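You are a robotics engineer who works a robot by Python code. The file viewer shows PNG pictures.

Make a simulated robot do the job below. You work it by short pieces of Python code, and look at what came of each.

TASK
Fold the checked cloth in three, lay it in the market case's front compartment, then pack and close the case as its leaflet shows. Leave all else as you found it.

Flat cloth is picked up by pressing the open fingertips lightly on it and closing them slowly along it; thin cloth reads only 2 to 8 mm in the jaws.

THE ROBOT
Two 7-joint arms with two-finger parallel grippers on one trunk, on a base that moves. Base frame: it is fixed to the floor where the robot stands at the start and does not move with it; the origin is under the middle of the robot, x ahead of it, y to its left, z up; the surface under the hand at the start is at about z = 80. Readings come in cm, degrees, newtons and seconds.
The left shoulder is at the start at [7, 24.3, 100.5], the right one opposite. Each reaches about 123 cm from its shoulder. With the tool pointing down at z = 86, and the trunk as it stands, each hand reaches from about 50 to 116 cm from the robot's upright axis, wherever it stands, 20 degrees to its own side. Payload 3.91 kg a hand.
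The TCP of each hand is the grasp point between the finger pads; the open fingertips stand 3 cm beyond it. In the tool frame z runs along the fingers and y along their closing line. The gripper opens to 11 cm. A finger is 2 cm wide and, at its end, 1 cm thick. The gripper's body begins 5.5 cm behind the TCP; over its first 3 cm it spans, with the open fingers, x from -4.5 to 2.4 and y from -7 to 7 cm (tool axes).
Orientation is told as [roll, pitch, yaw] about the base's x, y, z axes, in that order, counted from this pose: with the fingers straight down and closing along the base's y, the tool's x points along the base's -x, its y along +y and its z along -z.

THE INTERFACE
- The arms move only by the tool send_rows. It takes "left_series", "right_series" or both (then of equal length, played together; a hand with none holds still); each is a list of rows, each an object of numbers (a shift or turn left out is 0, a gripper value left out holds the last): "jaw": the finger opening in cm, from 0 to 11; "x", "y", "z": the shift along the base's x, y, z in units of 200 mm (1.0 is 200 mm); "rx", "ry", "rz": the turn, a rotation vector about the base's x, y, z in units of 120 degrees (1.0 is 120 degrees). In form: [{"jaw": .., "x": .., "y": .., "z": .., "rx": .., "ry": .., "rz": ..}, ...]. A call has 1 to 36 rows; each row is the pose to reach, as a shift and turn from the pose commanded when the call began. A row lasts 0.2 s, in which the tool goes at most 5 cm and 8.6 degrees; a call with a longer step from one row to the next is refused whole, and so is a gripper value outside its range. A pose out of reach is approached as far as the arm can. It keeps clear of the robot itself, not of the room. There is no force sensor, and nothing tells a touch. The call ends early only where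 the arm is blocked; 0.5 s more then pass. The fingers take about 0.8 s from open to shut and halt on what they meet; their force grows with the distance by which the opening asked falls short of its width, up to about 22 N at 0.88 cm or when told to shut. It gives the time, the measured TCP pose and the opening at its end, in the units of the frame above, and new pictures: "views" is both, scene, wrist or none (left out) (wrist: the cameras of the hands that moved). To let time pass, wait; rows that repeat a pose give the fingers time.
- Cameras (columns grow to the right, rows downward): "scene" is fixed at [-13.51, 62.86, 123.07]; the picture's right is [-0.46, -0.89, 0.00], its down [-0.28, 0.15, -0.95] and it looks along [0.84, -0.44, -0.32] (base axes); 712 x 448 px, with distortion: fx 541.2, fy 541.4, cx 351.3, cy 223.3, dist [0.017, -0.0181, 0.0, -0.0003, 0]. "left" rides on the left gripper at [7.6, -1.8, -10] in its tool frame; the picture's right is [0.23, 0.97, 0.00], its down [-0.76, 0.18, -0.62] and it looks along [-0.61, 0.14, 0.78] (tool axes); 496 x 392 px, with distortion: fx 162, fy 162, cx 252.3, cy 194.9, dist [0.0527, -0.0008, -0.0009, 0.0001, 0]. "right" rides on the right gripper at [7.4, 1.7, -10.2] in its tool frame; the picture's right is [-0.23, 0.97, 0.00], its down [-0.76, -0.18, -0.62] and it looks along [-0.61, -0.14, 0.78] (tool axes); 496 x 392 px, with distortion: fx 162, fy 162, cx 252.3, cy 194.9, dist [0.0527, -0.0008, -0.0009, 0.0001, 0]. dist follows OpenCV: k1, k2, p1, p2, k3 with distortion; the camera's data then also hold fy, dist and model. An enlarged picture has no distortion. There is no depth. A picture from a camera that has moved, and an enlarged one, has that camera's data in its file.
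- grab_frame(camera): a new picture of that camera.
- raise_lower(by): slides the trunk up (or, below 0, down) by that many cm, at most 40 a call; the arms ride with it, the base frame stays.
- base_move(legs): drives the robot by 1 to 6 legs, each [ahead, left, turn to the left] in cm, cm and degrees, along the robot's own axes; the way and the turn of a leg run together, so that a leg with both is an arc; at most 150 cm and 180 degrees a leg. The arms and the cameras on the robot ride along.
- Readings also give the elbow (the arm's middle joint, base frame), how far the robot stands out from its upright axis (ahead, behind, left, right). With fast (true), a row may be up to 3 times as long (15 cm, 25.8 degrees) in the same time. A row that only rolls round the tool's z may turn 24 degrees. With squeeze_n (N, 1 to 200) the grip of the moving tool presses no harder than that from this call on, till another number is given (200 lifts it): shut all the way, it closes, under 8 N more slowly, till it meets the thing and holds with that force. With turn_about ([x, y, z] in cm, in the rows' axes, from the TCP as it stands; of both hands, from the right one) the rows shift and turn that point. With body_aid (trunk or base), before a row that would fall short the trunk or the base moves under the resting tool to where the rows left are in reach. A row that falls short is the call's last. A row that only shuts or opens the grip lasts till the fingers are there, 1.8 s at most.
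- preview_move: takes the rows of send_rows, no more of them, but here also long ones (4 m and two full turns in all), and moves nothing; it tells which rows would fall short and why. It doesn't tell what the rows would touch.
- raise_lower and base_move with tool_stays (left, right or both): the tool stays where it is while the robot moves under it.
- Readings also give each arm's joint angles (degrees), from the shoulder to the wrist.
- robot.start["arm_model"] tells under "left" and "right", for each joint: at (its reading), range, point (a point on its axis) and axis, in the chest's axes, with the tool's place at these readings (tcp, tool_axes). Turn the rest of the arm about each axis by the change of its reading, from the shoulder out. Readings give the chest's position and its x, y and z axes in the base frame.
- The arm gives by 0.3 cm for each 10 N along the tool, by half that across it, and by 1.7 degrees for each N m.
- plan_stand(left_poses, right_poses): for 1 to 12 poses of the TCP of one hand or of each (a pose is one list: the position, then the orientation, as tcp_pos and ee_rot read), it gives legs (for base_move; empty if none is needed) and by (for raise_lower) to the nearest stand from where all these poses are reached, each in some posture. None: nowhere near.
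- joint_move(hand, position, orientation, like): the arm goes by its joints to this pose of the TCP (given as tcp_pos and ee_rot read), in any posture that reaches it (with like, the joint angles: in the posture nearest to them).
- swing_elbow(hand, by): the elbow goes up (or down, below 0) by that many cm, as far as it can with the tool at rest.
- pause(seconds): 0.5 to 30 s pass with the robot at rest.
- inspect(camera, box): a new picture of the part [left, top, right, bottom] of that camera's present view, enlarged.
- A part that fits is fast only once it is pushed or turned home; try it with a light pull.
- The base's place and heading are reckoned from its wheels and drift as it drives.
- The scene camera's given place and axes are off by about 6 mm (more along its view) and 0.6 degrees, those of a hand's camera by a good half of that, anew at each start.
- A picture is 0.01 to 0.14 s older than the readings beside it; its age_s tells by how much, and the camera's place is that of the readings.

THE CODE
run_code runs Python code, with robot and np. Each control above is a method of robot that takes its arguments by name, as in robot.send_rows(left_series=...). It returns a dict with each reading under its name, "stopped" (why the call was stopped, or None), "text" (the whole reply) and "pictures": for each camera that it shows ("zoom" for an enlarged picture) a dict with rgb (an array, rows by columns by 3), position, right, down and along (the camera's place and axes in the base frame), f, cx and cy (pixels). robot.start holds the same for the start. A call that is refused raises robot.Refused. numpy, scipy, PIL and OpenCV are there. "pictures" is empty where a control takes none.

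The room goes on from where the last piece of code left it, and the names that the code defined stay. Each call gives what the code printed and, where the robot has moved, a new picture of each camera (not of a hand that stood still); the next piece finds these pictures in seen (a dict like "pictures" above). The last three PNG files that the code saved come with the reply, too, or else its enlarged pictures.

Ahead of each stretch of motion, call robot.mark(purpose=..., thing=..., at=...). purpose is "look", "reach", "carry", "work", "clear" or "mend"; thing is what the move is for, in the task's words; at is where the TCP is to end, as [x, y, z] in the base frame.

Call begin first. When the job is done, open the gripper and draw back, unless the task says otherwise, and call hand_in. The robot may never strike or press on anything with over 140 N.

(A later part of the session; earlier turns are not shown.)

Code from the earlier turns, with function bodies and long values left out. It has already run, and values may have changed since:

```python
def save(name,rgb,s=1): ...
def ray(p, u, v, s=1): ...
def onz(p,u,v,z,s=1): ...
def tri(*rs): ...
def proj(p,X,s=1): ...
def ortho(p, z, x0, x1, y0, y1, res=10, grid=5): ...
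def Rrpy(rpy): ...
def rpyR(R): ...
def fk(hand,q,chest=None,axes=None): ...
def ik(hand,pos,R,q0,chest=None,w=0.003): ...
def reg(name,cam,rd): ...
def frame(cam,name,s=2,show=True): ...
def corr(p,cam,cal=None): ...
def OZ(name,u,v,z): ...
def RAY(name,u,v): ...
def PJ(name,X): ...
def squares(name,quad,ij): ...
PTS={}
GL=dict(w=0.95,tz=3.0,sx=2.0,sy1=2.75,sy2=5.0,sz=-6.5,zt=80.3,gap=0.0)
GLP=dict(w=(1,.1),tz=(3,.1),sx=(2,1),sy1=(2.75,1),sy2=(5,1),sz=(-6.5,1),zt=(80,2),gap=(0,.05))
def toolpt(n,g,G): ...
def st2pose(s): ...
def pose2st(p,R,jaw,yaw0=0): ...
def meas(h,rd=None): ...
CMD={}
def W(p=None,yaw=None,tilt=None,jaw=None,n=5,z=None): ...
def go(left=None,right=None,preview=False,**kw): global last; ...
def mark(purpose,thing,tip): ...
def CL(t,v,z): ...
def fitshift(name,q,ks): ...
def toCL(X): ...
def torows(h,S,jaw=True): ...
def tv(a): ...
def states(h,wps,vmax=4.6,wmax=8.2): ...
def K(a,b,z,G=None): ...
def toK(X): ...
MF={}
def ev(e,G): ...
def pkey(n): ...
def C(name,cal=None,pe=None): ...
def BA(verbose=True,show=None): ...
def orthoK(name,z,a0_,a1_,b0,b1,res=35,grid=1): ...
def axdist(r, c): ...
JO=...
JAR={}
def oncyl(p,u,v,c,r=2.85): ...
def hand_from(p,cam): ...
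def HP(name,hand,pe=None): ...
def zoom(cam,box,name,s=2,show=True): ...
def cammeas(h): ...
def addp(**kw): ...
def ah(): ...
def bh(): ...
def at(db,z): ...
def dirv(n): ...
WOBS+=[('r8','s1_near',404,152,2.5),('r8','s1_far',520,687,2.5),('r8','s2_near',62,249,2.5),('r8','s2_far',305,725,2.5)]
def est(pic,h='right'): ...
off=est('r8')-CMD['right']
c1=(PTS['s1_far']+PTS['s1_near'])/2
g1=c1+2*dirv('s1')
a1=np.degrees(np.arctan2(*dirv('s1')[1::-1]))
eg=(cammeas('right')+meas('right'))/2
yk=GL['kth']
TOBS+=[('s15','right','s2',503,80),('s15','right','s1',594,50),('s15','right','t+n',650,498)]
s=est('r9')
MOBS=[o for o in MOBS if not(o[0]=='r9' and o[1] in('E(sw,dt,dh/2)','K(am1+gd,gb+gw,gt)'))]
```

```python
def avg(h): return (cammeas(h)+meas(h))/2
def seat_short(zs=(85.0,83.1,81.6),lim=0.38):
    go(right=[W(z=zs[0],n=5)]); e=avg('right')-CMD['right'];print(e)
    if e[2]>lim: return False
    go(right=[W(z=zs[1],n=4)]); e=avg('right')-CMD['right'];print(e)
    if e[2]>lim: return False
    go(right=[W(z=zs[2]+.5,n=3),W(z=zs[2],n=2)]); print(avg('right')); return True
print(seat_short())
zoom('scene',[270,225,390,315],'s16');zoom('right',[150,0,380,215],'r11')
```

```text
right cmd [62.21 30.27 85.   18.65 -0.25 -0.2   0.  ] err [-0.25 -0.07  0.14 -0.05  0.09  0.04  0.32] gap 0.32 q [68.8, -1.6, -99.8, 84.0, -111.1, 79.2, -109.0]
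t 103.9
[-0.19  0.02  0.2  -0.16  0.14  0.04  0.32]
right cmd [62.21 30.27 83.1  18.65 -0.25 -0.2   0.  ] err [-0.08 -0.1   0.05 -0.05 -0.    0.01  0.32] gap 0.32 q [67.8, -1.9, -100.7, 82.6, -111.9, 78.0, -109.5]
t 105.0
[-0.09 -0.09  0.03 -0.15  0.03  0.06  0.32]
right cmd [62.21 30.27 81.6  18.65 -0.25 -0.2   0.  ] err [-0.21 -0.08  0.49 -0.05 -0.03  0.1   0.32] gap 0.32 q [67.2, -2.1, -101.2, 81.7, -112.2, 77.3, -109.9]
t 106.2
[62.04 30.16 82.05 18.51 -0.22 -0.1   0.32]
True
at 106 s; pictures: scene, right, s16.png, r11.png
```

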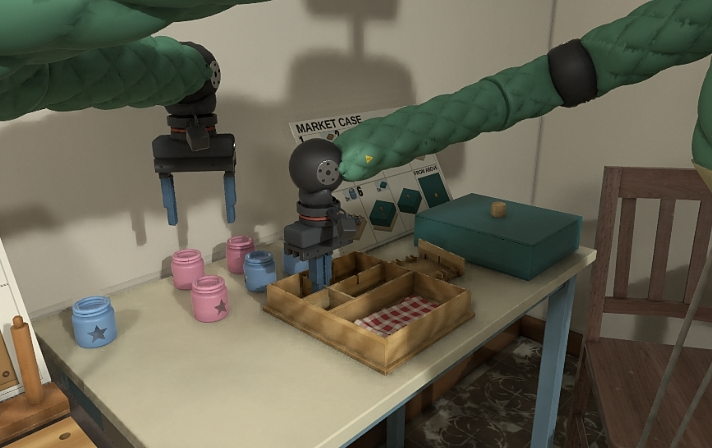

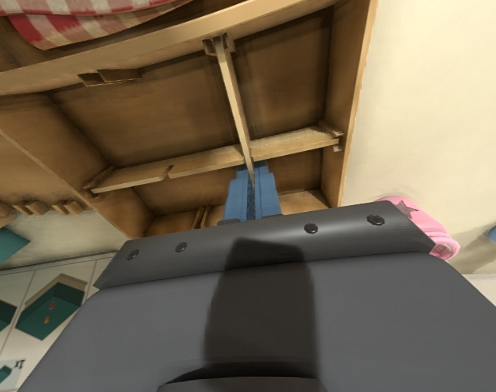

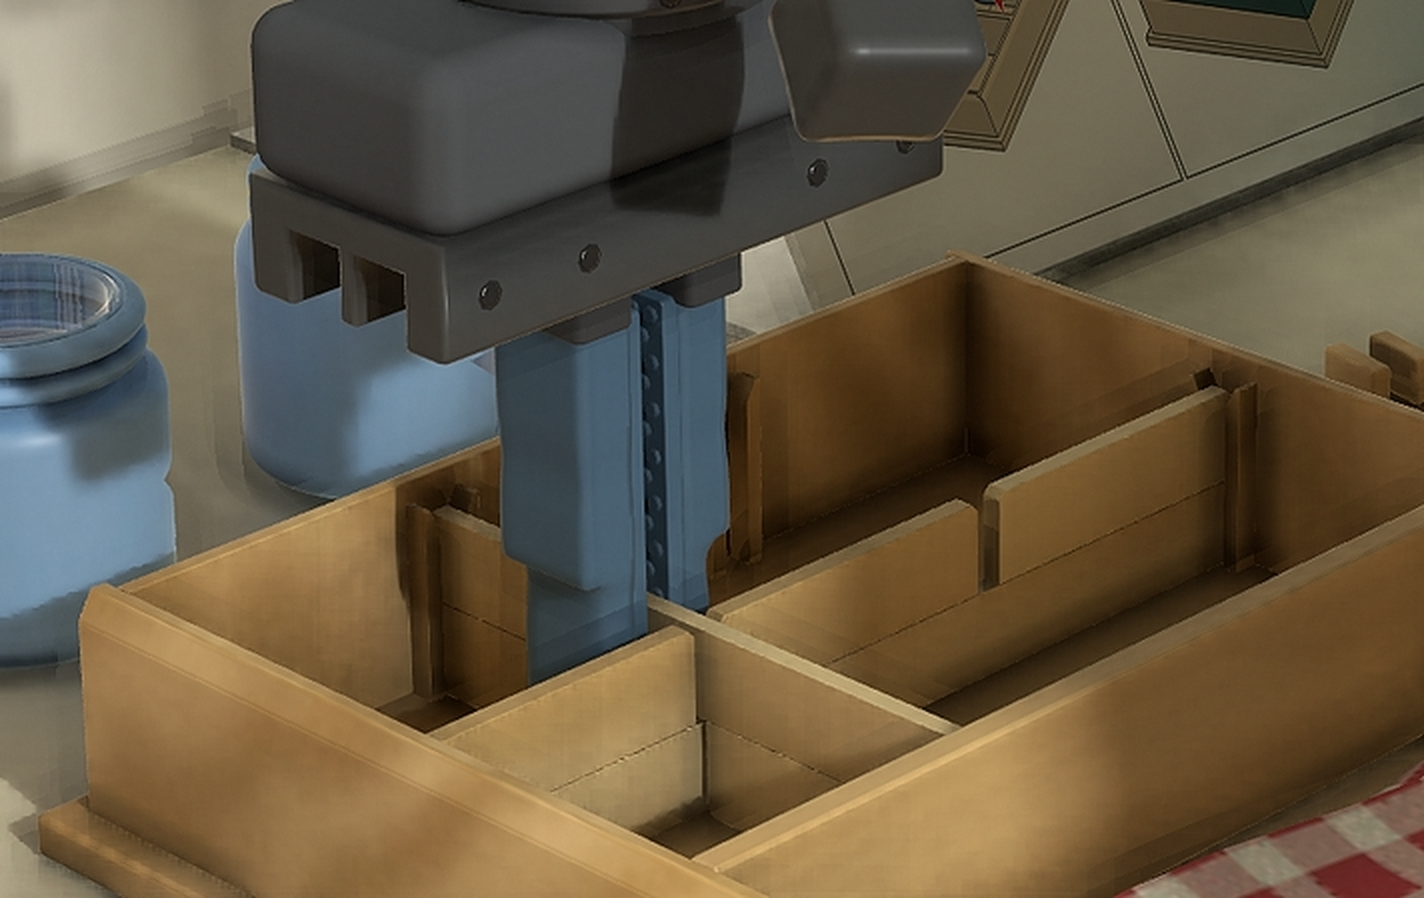

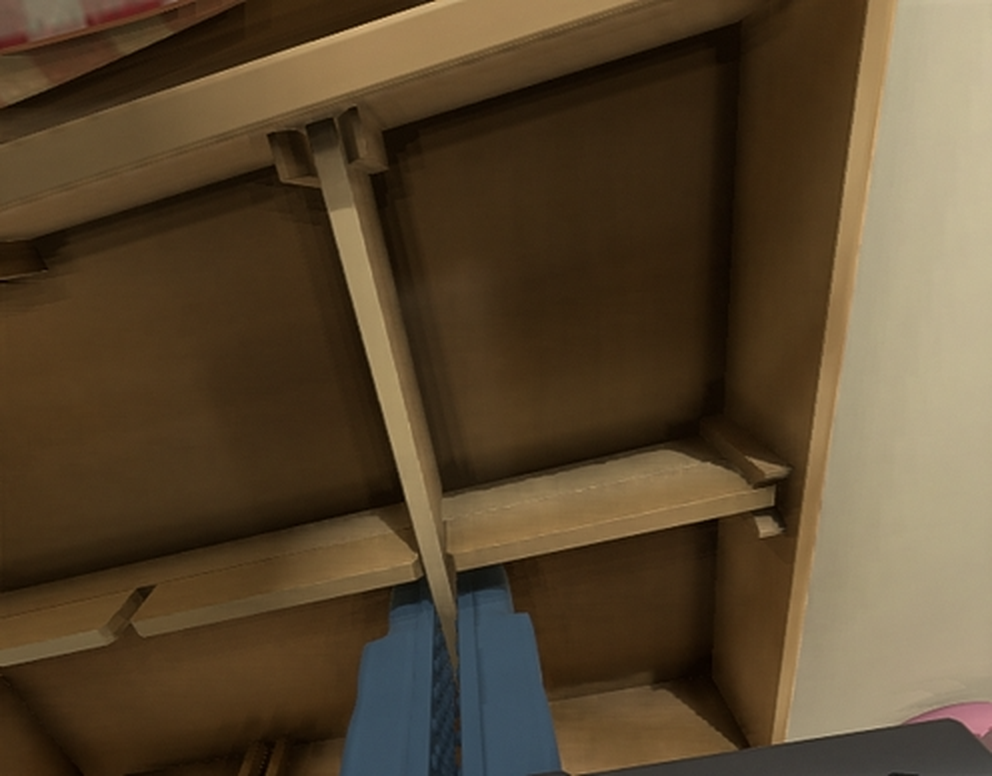

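```python
mark('clear','short divider',K(7.5,3.4,87))
go(right=[W(z=81.95,n=1),W(jaw=2.4,n=1)])
c2=(PTS['s2_far']+PTS['s2_near'])/2; g2=c2+2*dirv('s2'); a2=np.degrees(np.arctan2(*dirv('s2')[1::-1]));print(g2,a2)
mark('reach','short divider',[g2[0],g2[1],81.9])
go(right=[W(z=86.5,n=3),W(K(6.5,-11,88.5),yaw=12,n=5),W([g2[0]+.1,g2[1]+.12,86],yaw=a2-.1,n=5),W(z=83.5,n=2),W(z=81.8,n=3)])
zoom('right',[150,0,380,215],'r12')
print(avg('right'))
print(OZ('r12',318,120,83.9))
```

```text
right cmd [62.21 30.27 81.95 18.65 -0.25 -0.2   2.4 ] err [-0.18 -0.24 -0.03 -0.05 -0.03  0.1   0.01] gap 2.41 q [67.2, -2.0, -101.2, 81.9, -112.2, 77.3, -109.9]
t 107.1
[68.02  2.9  83.89] 5.738717726595862
right cmd [68.12  3.02 81.8   5.64 -0.25 -0.2   2.4 ] err [-0.11 -0.21  0.18 -0.14 -0.06  0.27  0.01] gap 2.41 q [68.1, 24.6, -99.8, 97.8, -113.6, 74.8, -107.3]
t 111.1
[68.05  2.8  81.98  5.48 -0.24  0.09  2.41]
[59.57  1.94 83.9 ]
at 111 s; pictures: scene, right, r12.png
```

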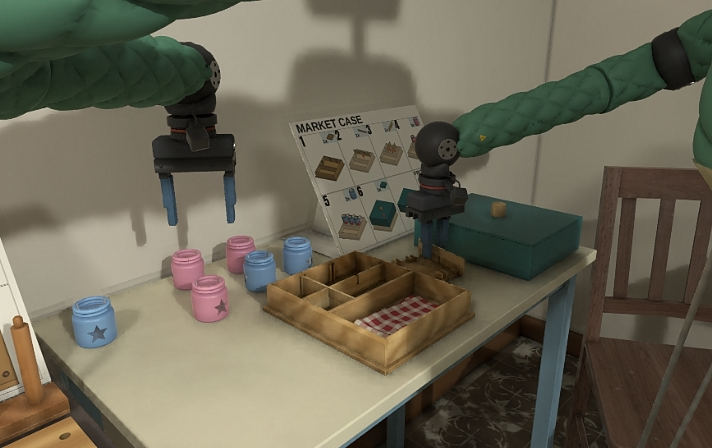

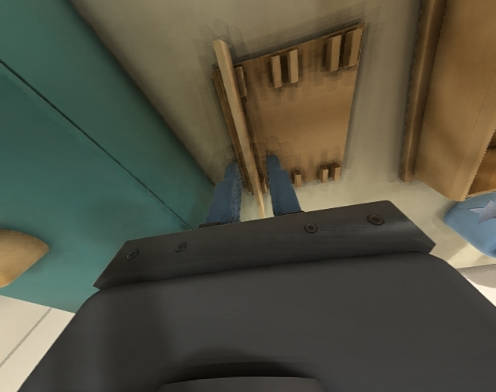

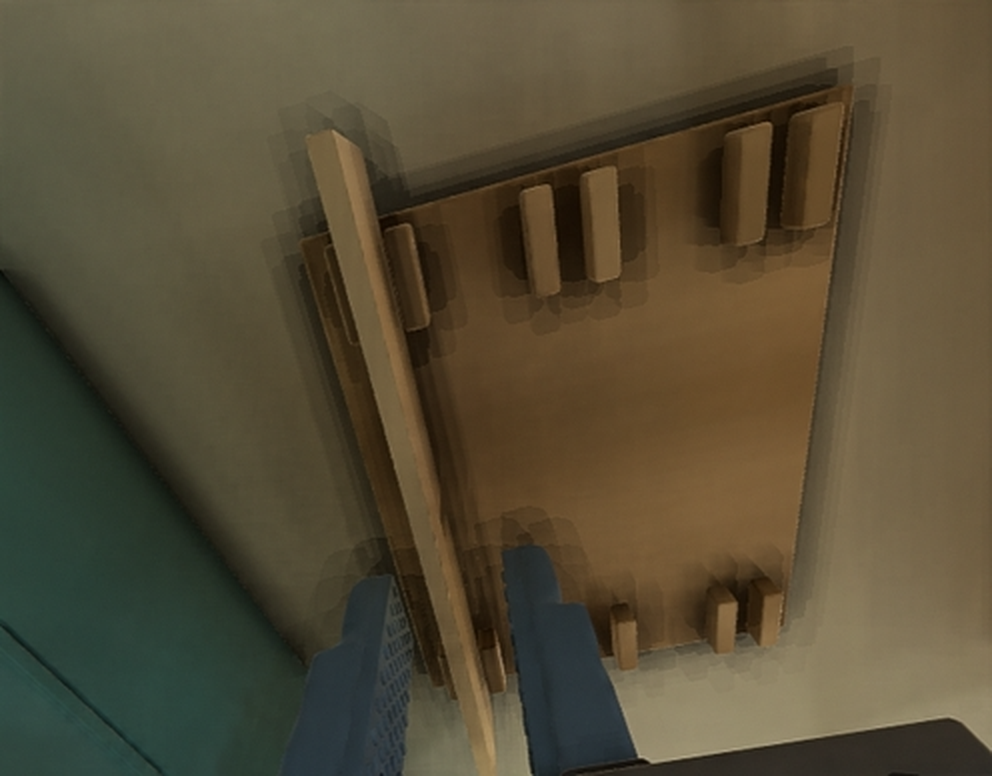

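```python
go(right=[W(jaw=0,n=1),W(n=1)])
mark('carry','short divider',K(7.52,-3.4,82.2))
yk=GL['kth']
go(right=[W(z=84,n=3),W(z=88,n=3),W(K(7.0,-12,89),yaw=yk-3,n=5),W(K(7.64,-3.4+.08,86.8),yaw=yk+.1,n=6)])
zoom('scene',[290,215,410,315],'s17');zoom('right',[150,0,380,215],'r13');zoom('right',[195,15,265,70],'r14')
```

```text
right cmd [68.12  3.02 81.8   5.64 -0.25 -0.2   0.  ] err [-0.09 -0.17  0.19 -0.14 -0.06  0.27  0.31] gap 0.31 q [68.1, 24.5, -99.8, 97.8, -113.5, 74.9, -107.4]
t 112.1
right cmd [64.38 23.82 86.8  18.75 -0.25 -0.2   0.  ] err [-0.01 -0.11  0.04 -0.25 -0.03  0.1   0.31] gap 0.31 q [70.6, 5.1, -99.3, 89.5, -110.2, 79.4, -110.7]
t 115.8
at 116 s; pictures: scene, right, s17.png, r13.png, r14.png
```

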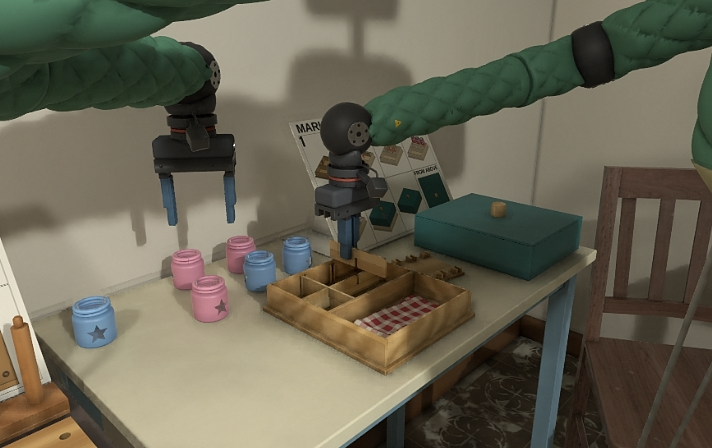

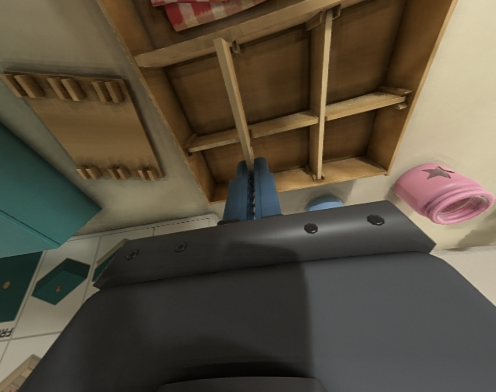

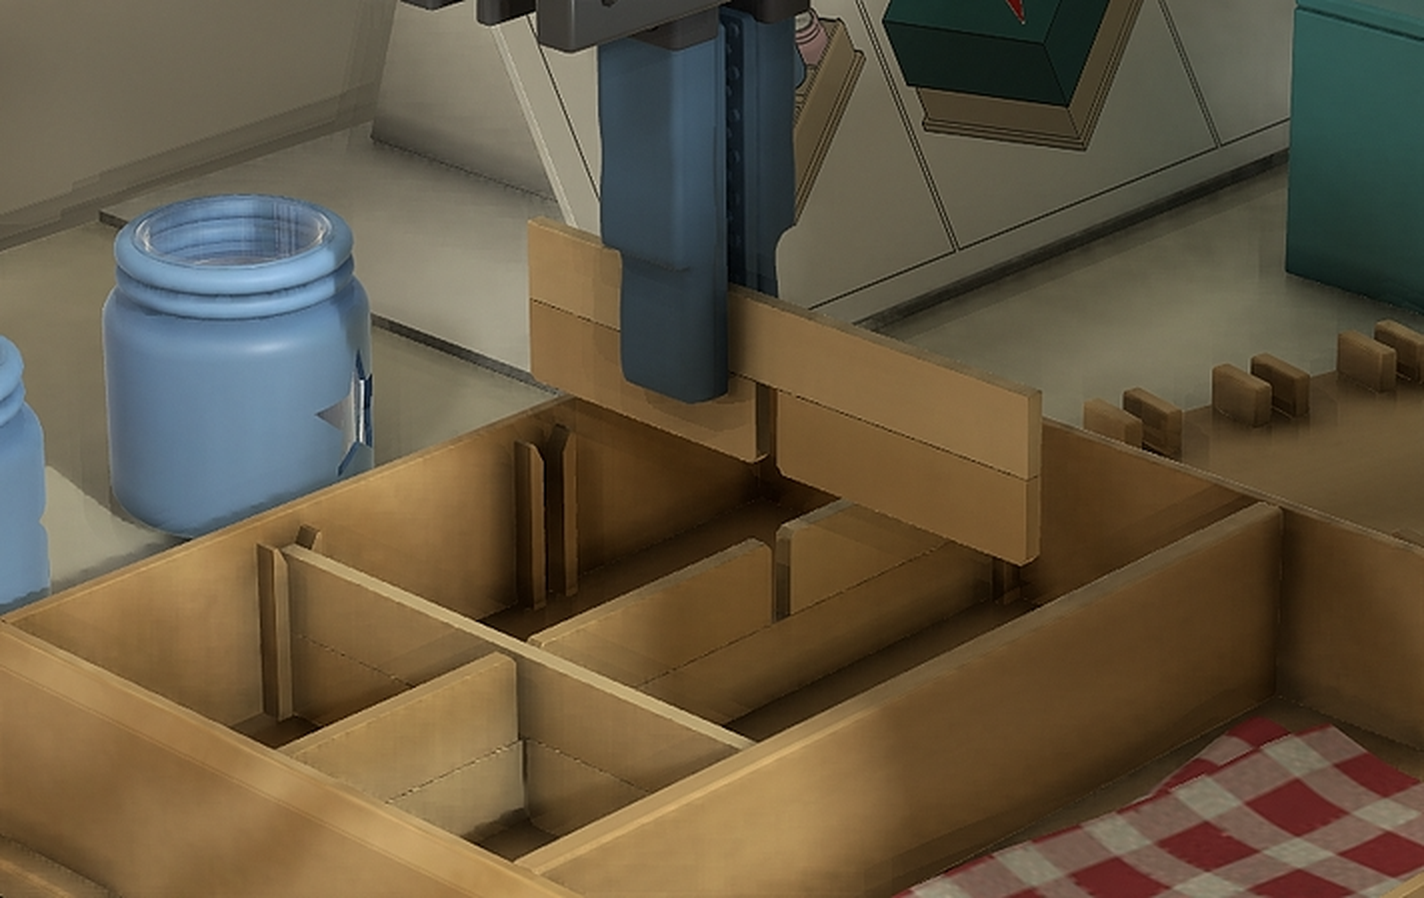

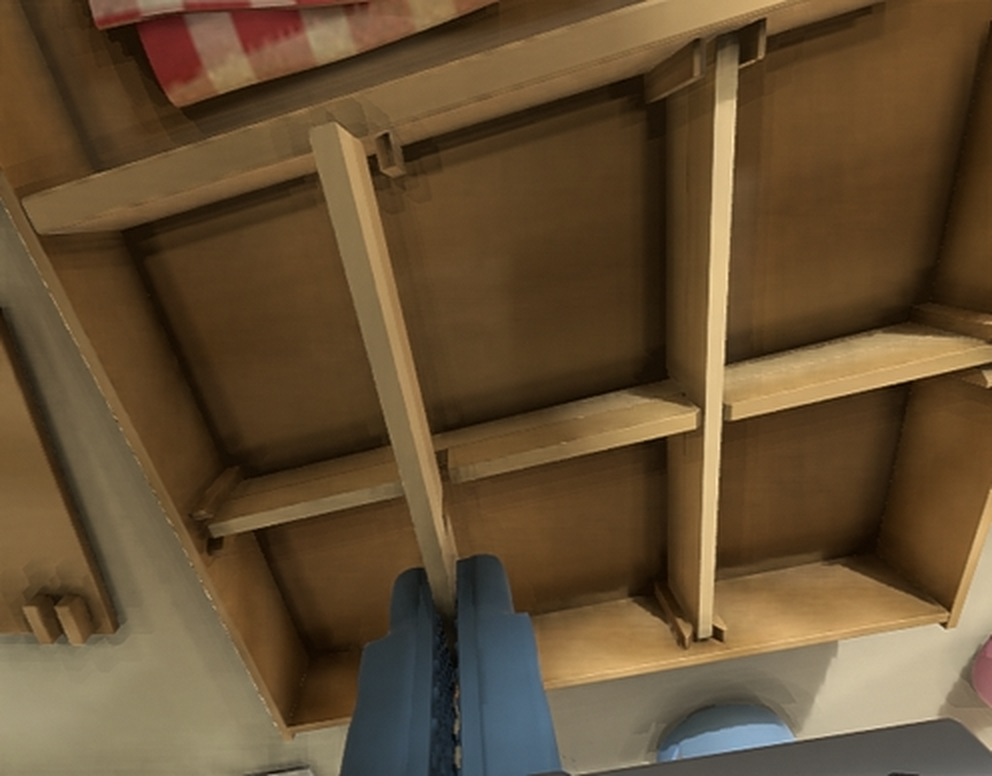

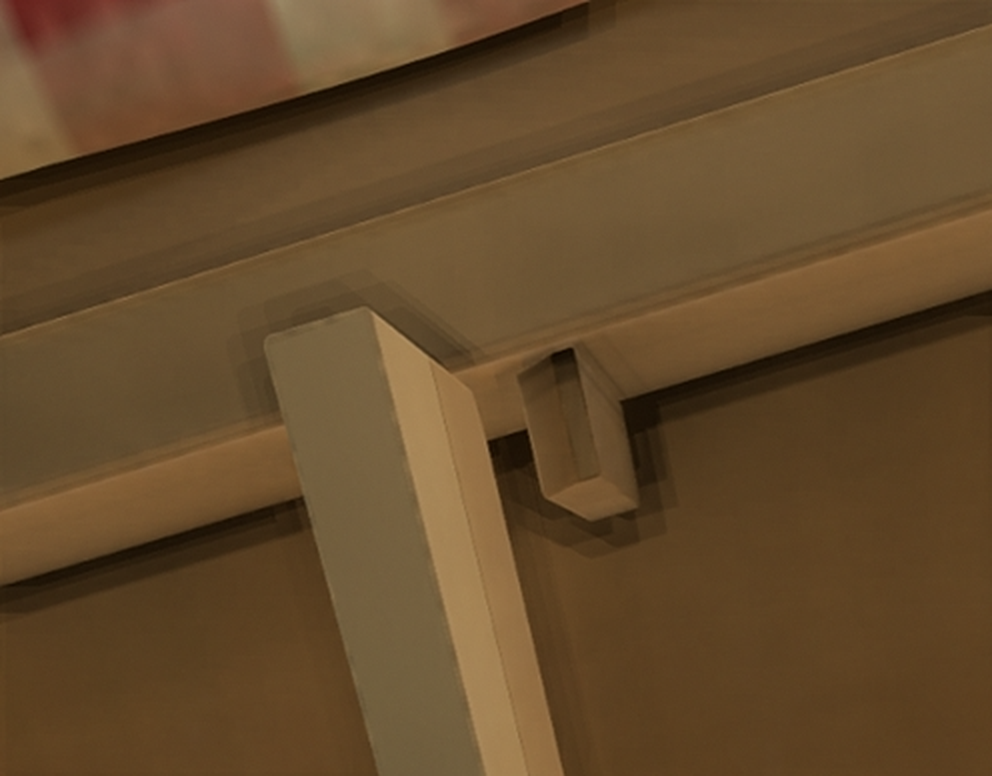

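```python
p=CMD['right'][:3]-0.1*ah()
def seat_short(p,zs=(84.9,83.1,81.65),lim=0.4):
    go(right=[W([p[0],p[1],86.2],n=2),W(z=zs[0],n=4)]); e=avg('right')-CMD['right'];print(e)
    if e[2]>lim: return False
    go(right=[W(z=zs[2]+.5,n=6),W(z=zs[2],n=2)]); print(avg('right')); return True
print(seat_short(p))
zoom('scene',[290,225,410,315],'s18');zoom('right',[150,0,380,215],'r15');zoom('scene',[385,100,460,170],'s19')
```

```text
right cmd [64.29 23.79 84.9  18.75 -0.25 -0.2   0.  ] err [-0.02 -0.09  0.06 -0.25 -0.03  0.1   0.31] gap 0.31 q [69.3, 4.9, -99.6, 88.4, -111.3, 78.7, -111.2]
t 117.3
[ 0.   -0.08  0.12 -0.27 -0.03  0.14  0.31]
right cmd [64.29 23.79 81.65 18.75 -0.25 -0.2   0.  ] err [-0.15 -0.1   0.43 -0.15 -0.07  0.2   0.31] gap 0.31 q [67.8, 4.3, -100.7, 86.2, -112.4, 77.0, -112.0]
t 119.1
[64.15 23.72 82.09 18.56 -0.24  0.01  0.31]
True
at 119 s; pictures: scene, right, s18.png, r15.png, s19.png
```

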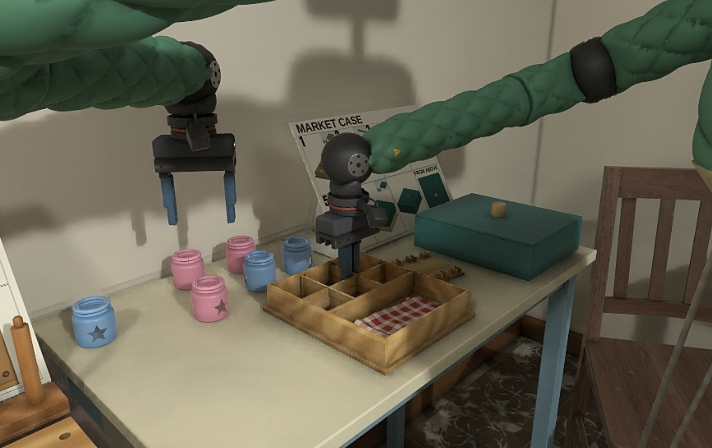

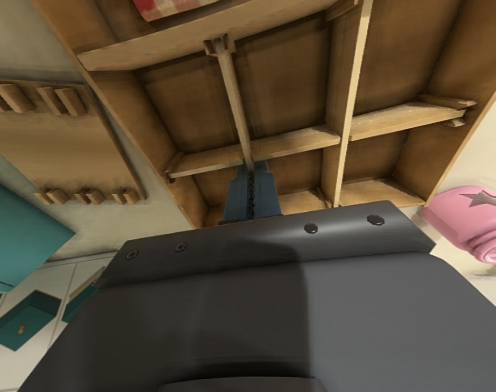

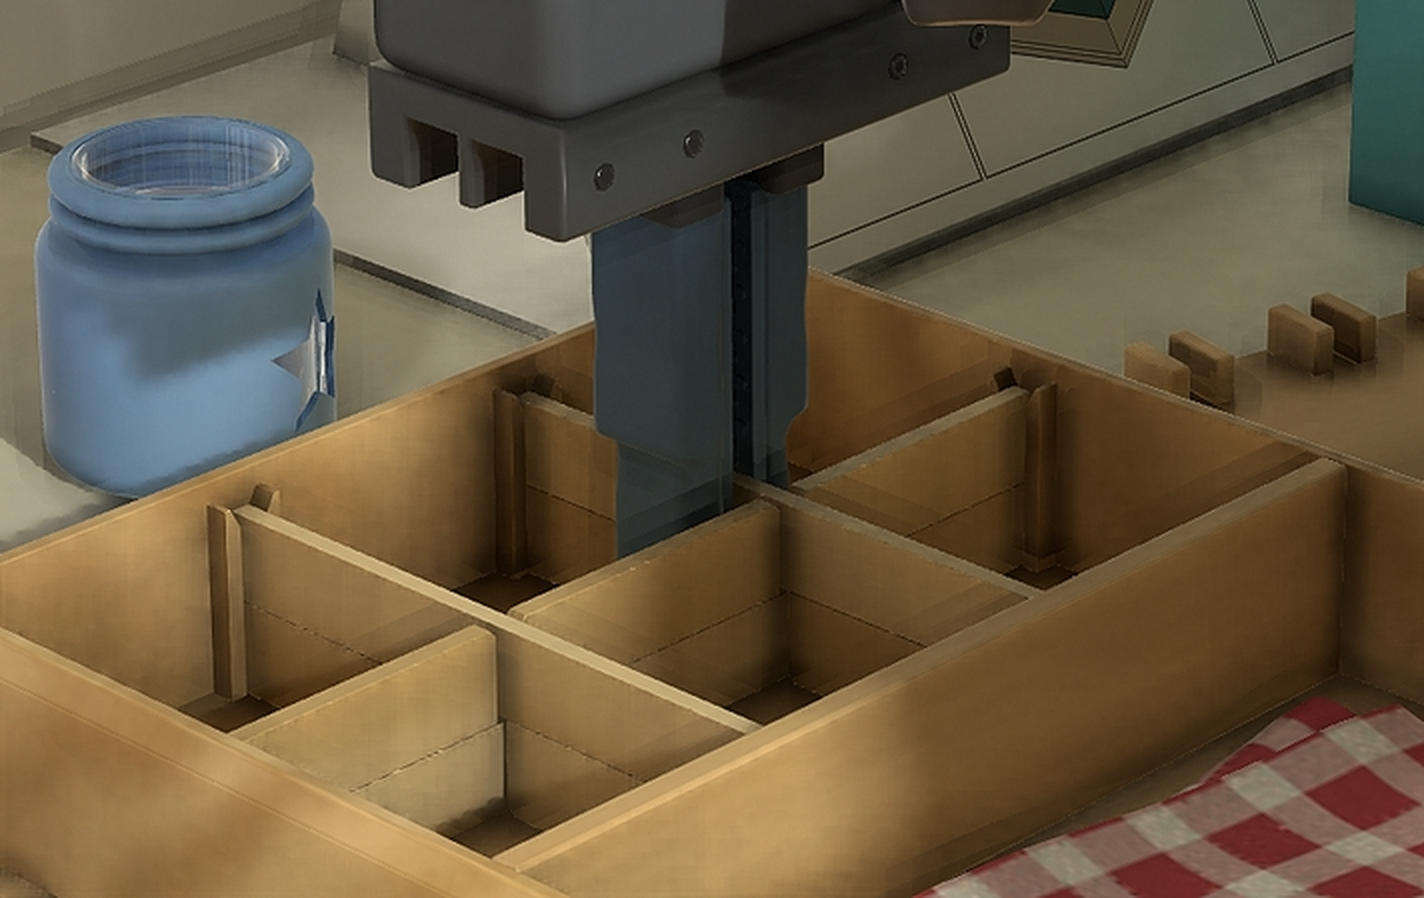

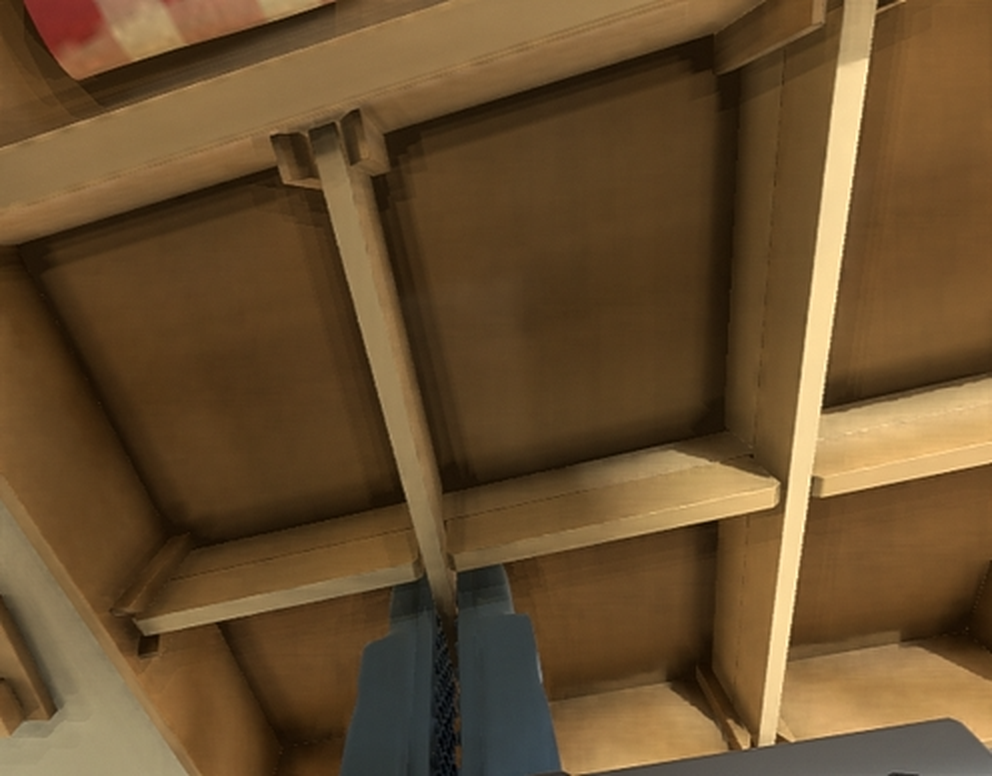

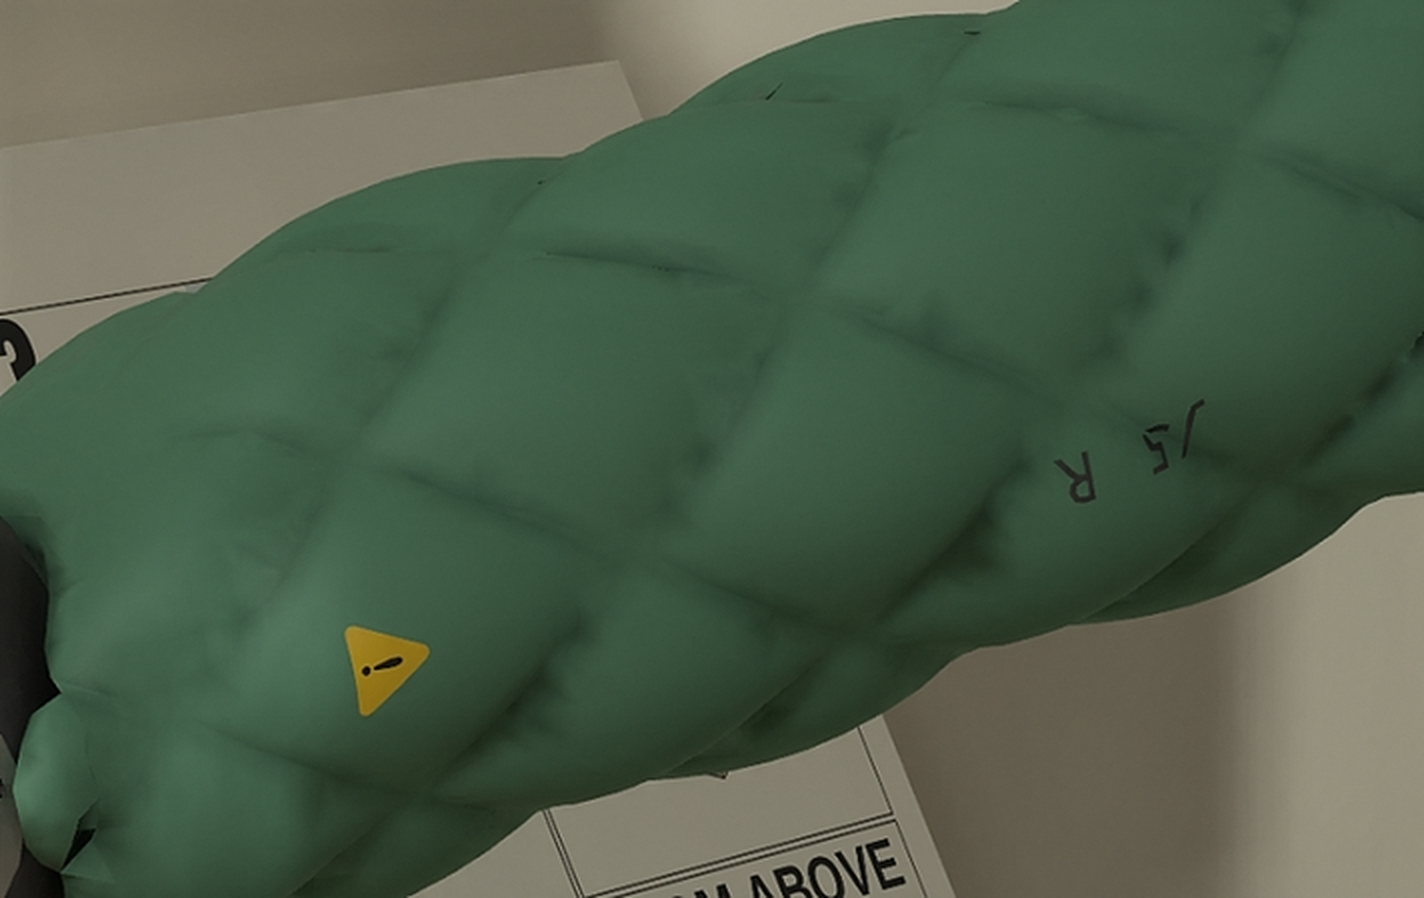

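```python
mark('clear','short divider',K(7.5,-3.4,88))
go(right=[W(z=82.0,n=1),W(jaw=2.4,n=1)])
kn=(PTS['lid_fl']+PTS['lid_nr'])/2
mark('reach','lid',[kn[0],kn[1],99])
go(right=[W(z=87,n=3),W(K(4,-20,96),n=5),W([kn[0],kn[1],99],yaw=20,jaw=5,n=6)])
zoom('scene',[380,290,600,448],'s20');zoom('scene',[270,95,470,260],'s21');zoom('left',[150,90,420,225],'l14')
```

```text
right cmd [64.29 23.79 82.   18.75 -0.25 -0.2   2.4 ] err [-0.23 -0.19 -0.03 -0.15 -0.1   0.29  0.03] gap 2.43 q [67.8, 4.4, -100.8, 86.4, -112.3, 77.1, -112.0]
t 120.0
right cmd [ 69.18 -14.27  99.    20.    -0.25  -0.2    5.  ] err [-0.32  0.12  0.12  0.1  -0.23  0.34  0.02] gap 5.02 q [78.5, 44.0, -94.8, 112.6, -103.3, 81.6, -130.1]
t 123.5
at 124 s; pictures: scene, right, s20.png, s21.png, l14.png
```

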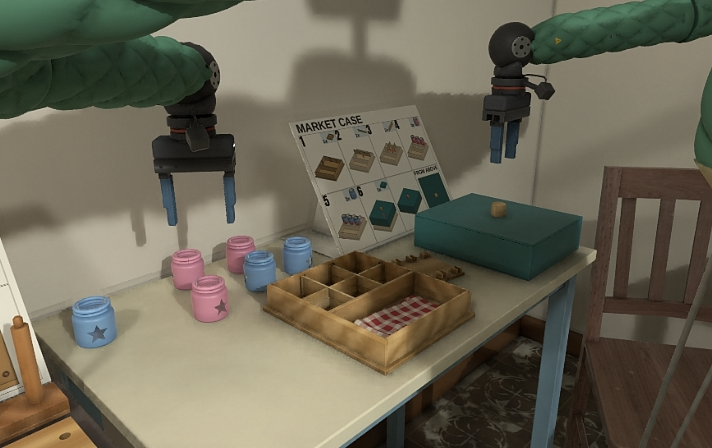

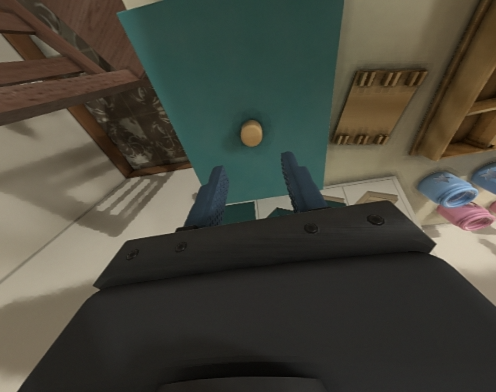

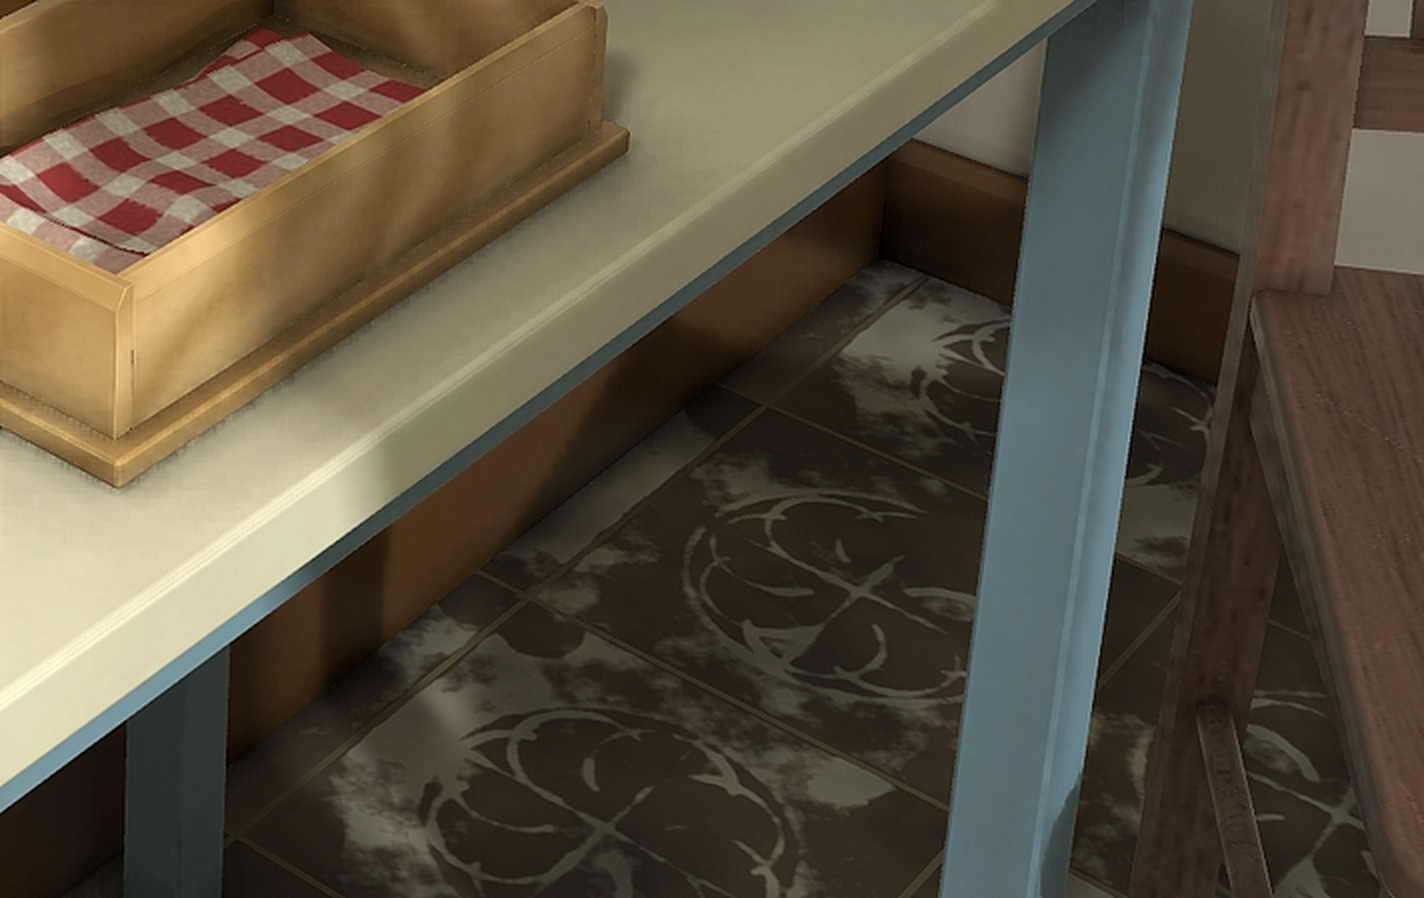

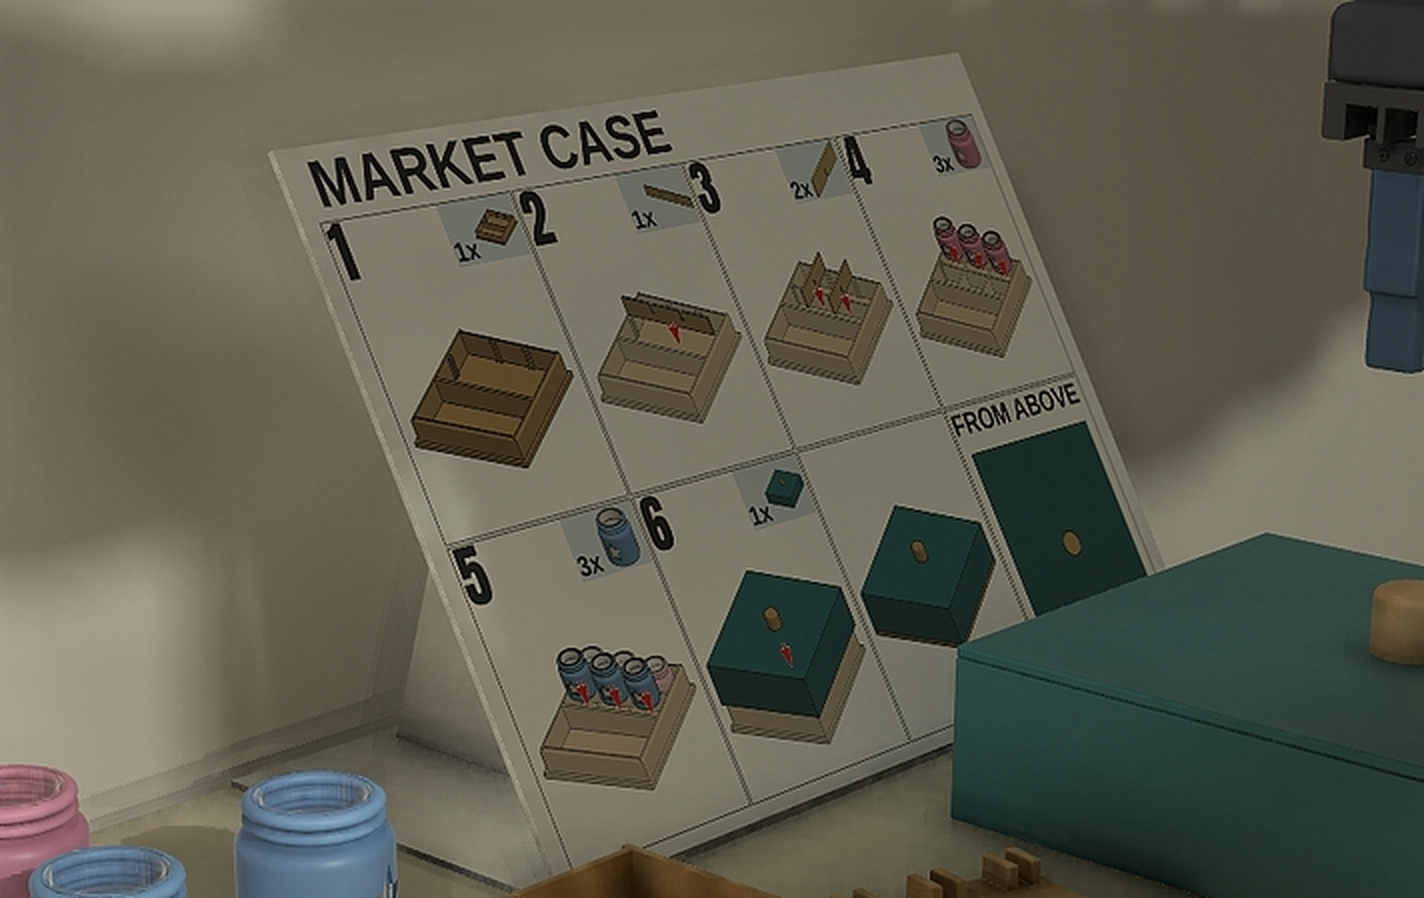

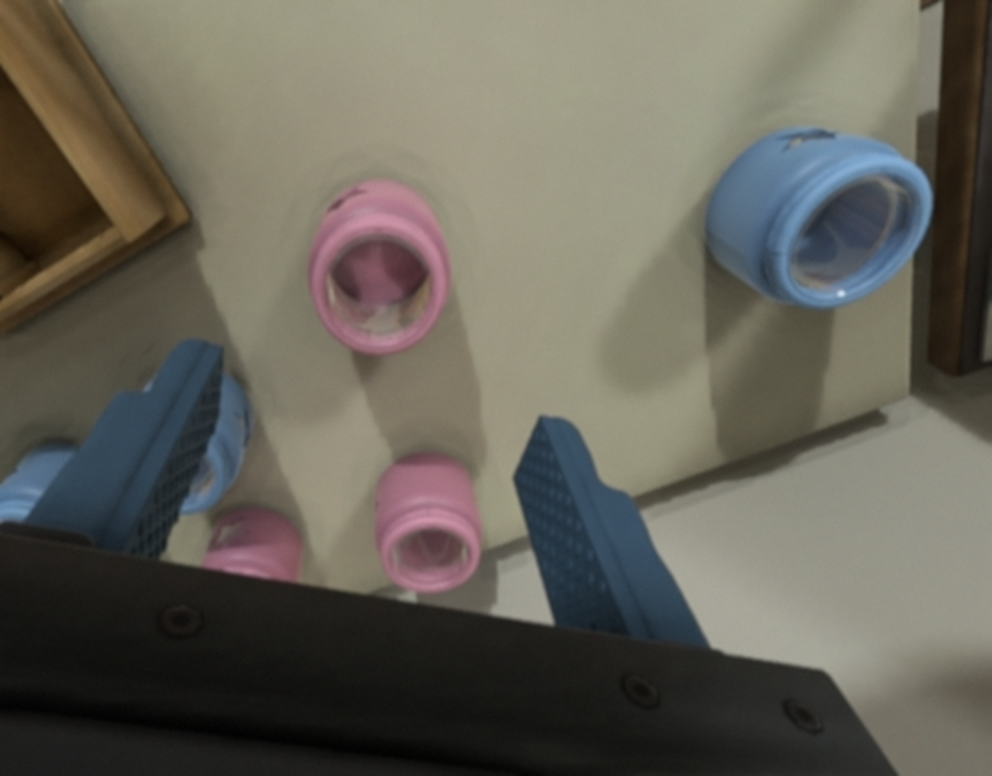

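```python
print('skirting',[toK(OZ('s20',u,v,0)) for u,v in[(883,258),(550,508),(230,765)]])
print('table back',[toK(OZ('l14',u,v,GL['zt'])) for u,v in[(908,397),(640,492),(370,592)]],[toK(OZ('j1',u,v,GL['zt'])) for u,v in[(0,452),(500,288),(1000,122)]])
lb=tri(RAY('r13',283,773),RAY('l10',414,667))[0];print('leaflet foot',toK(lb),toK(OZ('r1',800,716,GL['zt']+.2)))
def onb(p,u,v,b):
    o,d=RAY(p,u,v); t=(b-toK(o)[1])/(d@bh()); return toK(o+t*d)
print('leaflet top left',onb('s21',270,152,-11.5),'stand',toK(OZ('s21',233,783,GL['zt']+.3)),toK(OZ('s21',398,735,GL['zt']+.3)))
for k,(u,v) in dict(P1=(379,285),P2=(429,556),B3=(849,231)).items():
    X,e=tri(RAY(JO[k][0],*JO[k][5]),RAY('l14',u,v));print(k,X,toK(X),e)
zoom('right',[330,130,496,250],'r16');zoom('right',[100,0,360,215],'r17')
```

```text
skirting [array([  37.82, -140.71,    0.  ]), array([ 38.56, -95.96,   0.  ]), array([ 38.2 , -61.37,   0.  ])]
table back [array([37.23, 39.3 , 79.95]), array([37.09, 25.42, 79.95]), array([37.27,  7.49, 79.95])] [array([37.38, 16.84, 79.95]), array([37.32,  4.22, 79.95]), array([ 37.37, -10.8 ,  79.95])]
leaflet foot [ 18.28 -13.64  79.74] [ 17.89 -12.36  80.15]
leaflet top left [ 31.99 -11.5  106.59] stand [ 36.86 -12.14  80.25] [ 36.24 -20.73  80.25]
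P1 [67.33 47.36 86.2 ] [17.96 18.04 86.2 ] [0.0, 0.0]
P2 [80.86 47.96 86.17] [30.97 14.28 86.17] [0.03, 0.03]
B3 [67.91 64.16 86.06] [23.89 33.77 86.06] [0.15, 0.15]
at 124 s; pictures: r16.png, r17.png
```

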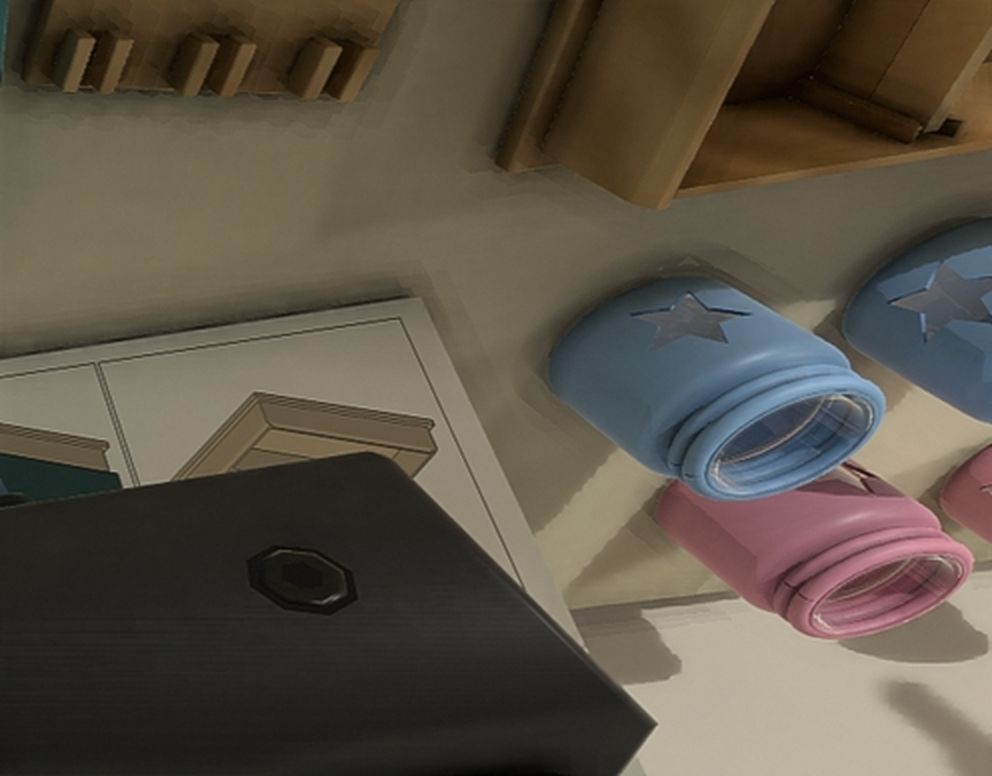

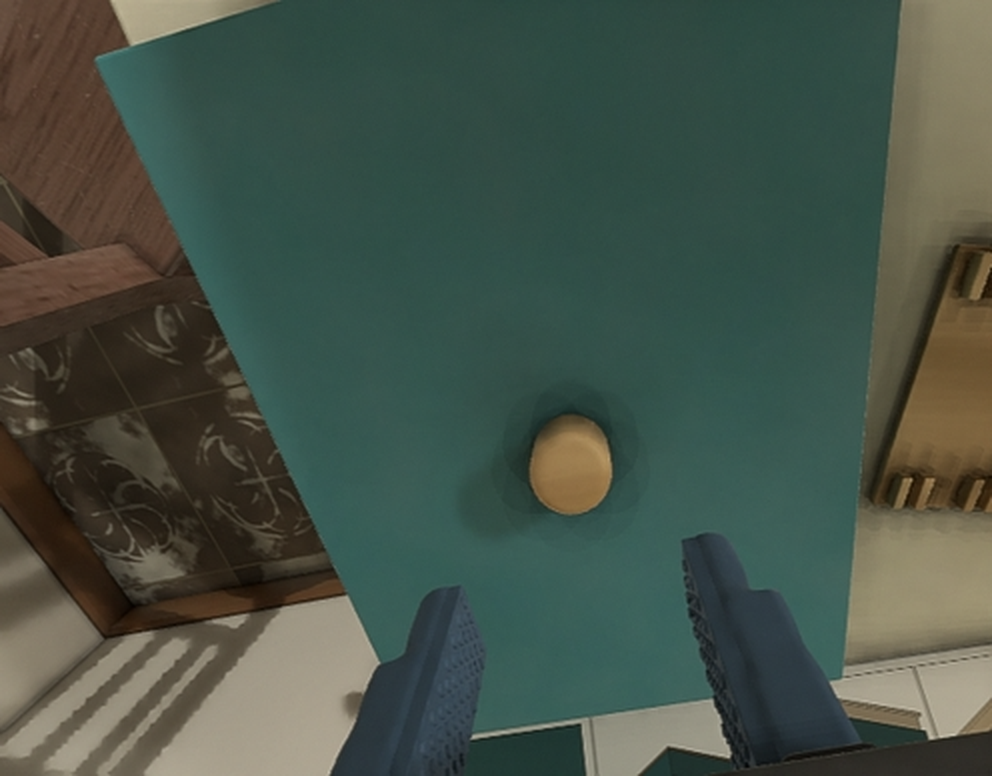

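```python
zj=86.19
for k,(p,bl,br,nl,nr,m,bf) in JO.items(): JAR[k]=OZ(p,*m,zj); print(k,JAR[k],toK(JAR[k]))
print('B2',tri(RAY('j1',1180,118),RAY('r16',793,440)),'P3',tri(RAY('j1',690,110),RAY('r16',887,592)))
print('stars',oncyl('j1',527,620,JAR['P1']),oncyl('j2',728,514,JAR['B3']),oncyl('r16',734,350,JAR['B2']),oncyl('r16',925,343,JAR['B1']))
LO=np.array([0.08,0.15,-0.14])
yf=GL['kth']-45
def cell(row,col): return K({'back':(GL['ga']+.2+GL['A'])/2,'front':(GL['ga']-.2+GL['am1'])/2}[row],col*(GL['gb']+.2+GL['B'])/2,85.93)
def jtip(k): return np.r_[JAR[k][:2],85.15]
mark('reach','pink jar',jtip('P1'))
p=jtip('P1')+LO
go(left=[W([p[0],p[1],87.5],jaw=6.6,n=5),W(p,n=4)])
print(avg('left'))
zoom('left',[150,60,360,215],'l15');zoom('scene',[165,250,255,330],'s22')
```

```text
P1 [67.34 47.35 86.19] [17.97 18.03 86.19]
P2 [80.84 48.   86.19] [30.97 14.32 86.19]
P3 [83.19 37.45 86.19] [29.82  3.58 86.19]
B1 [73.98 36.74 86.19] [20.87  5.85 86.19]
B2 [77.55 28.05 86.19] [21.47 -3.52 86.19]
B3 [67.87 64.27 86.19] [23.88 33.9  86.19]
B2 (array([77.67, 27.94, 86.02]), [0.12, 0.12]) P3 (array([83.5 , 37.34, 85.98]), [0.09, 0.09])
stars (np.float64(25.3), np.float64(83.92)) (np.float64(3.8), np.float64(83.93)) (np.float64(49.2), np.float64(84.04)) (np.float64(119.0), np.float64(82.48))
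left cmd [ 67.42  47.5   85.01 -21.     0.2    0.2    6.6 ] err [-0.16 -0.11  0.04 -0.1   0.06 -0.09  0.04] gap 6.64 q [42.0, 65.7, -63.7, 102.9, 67.3, -76.4, 14.3]
t 125.7
[ 67.28  47.4   85.1  -21.12   0.24   0.16   6.64]
at 126 s; pictures: scene, left, l15.png, s22.png
```

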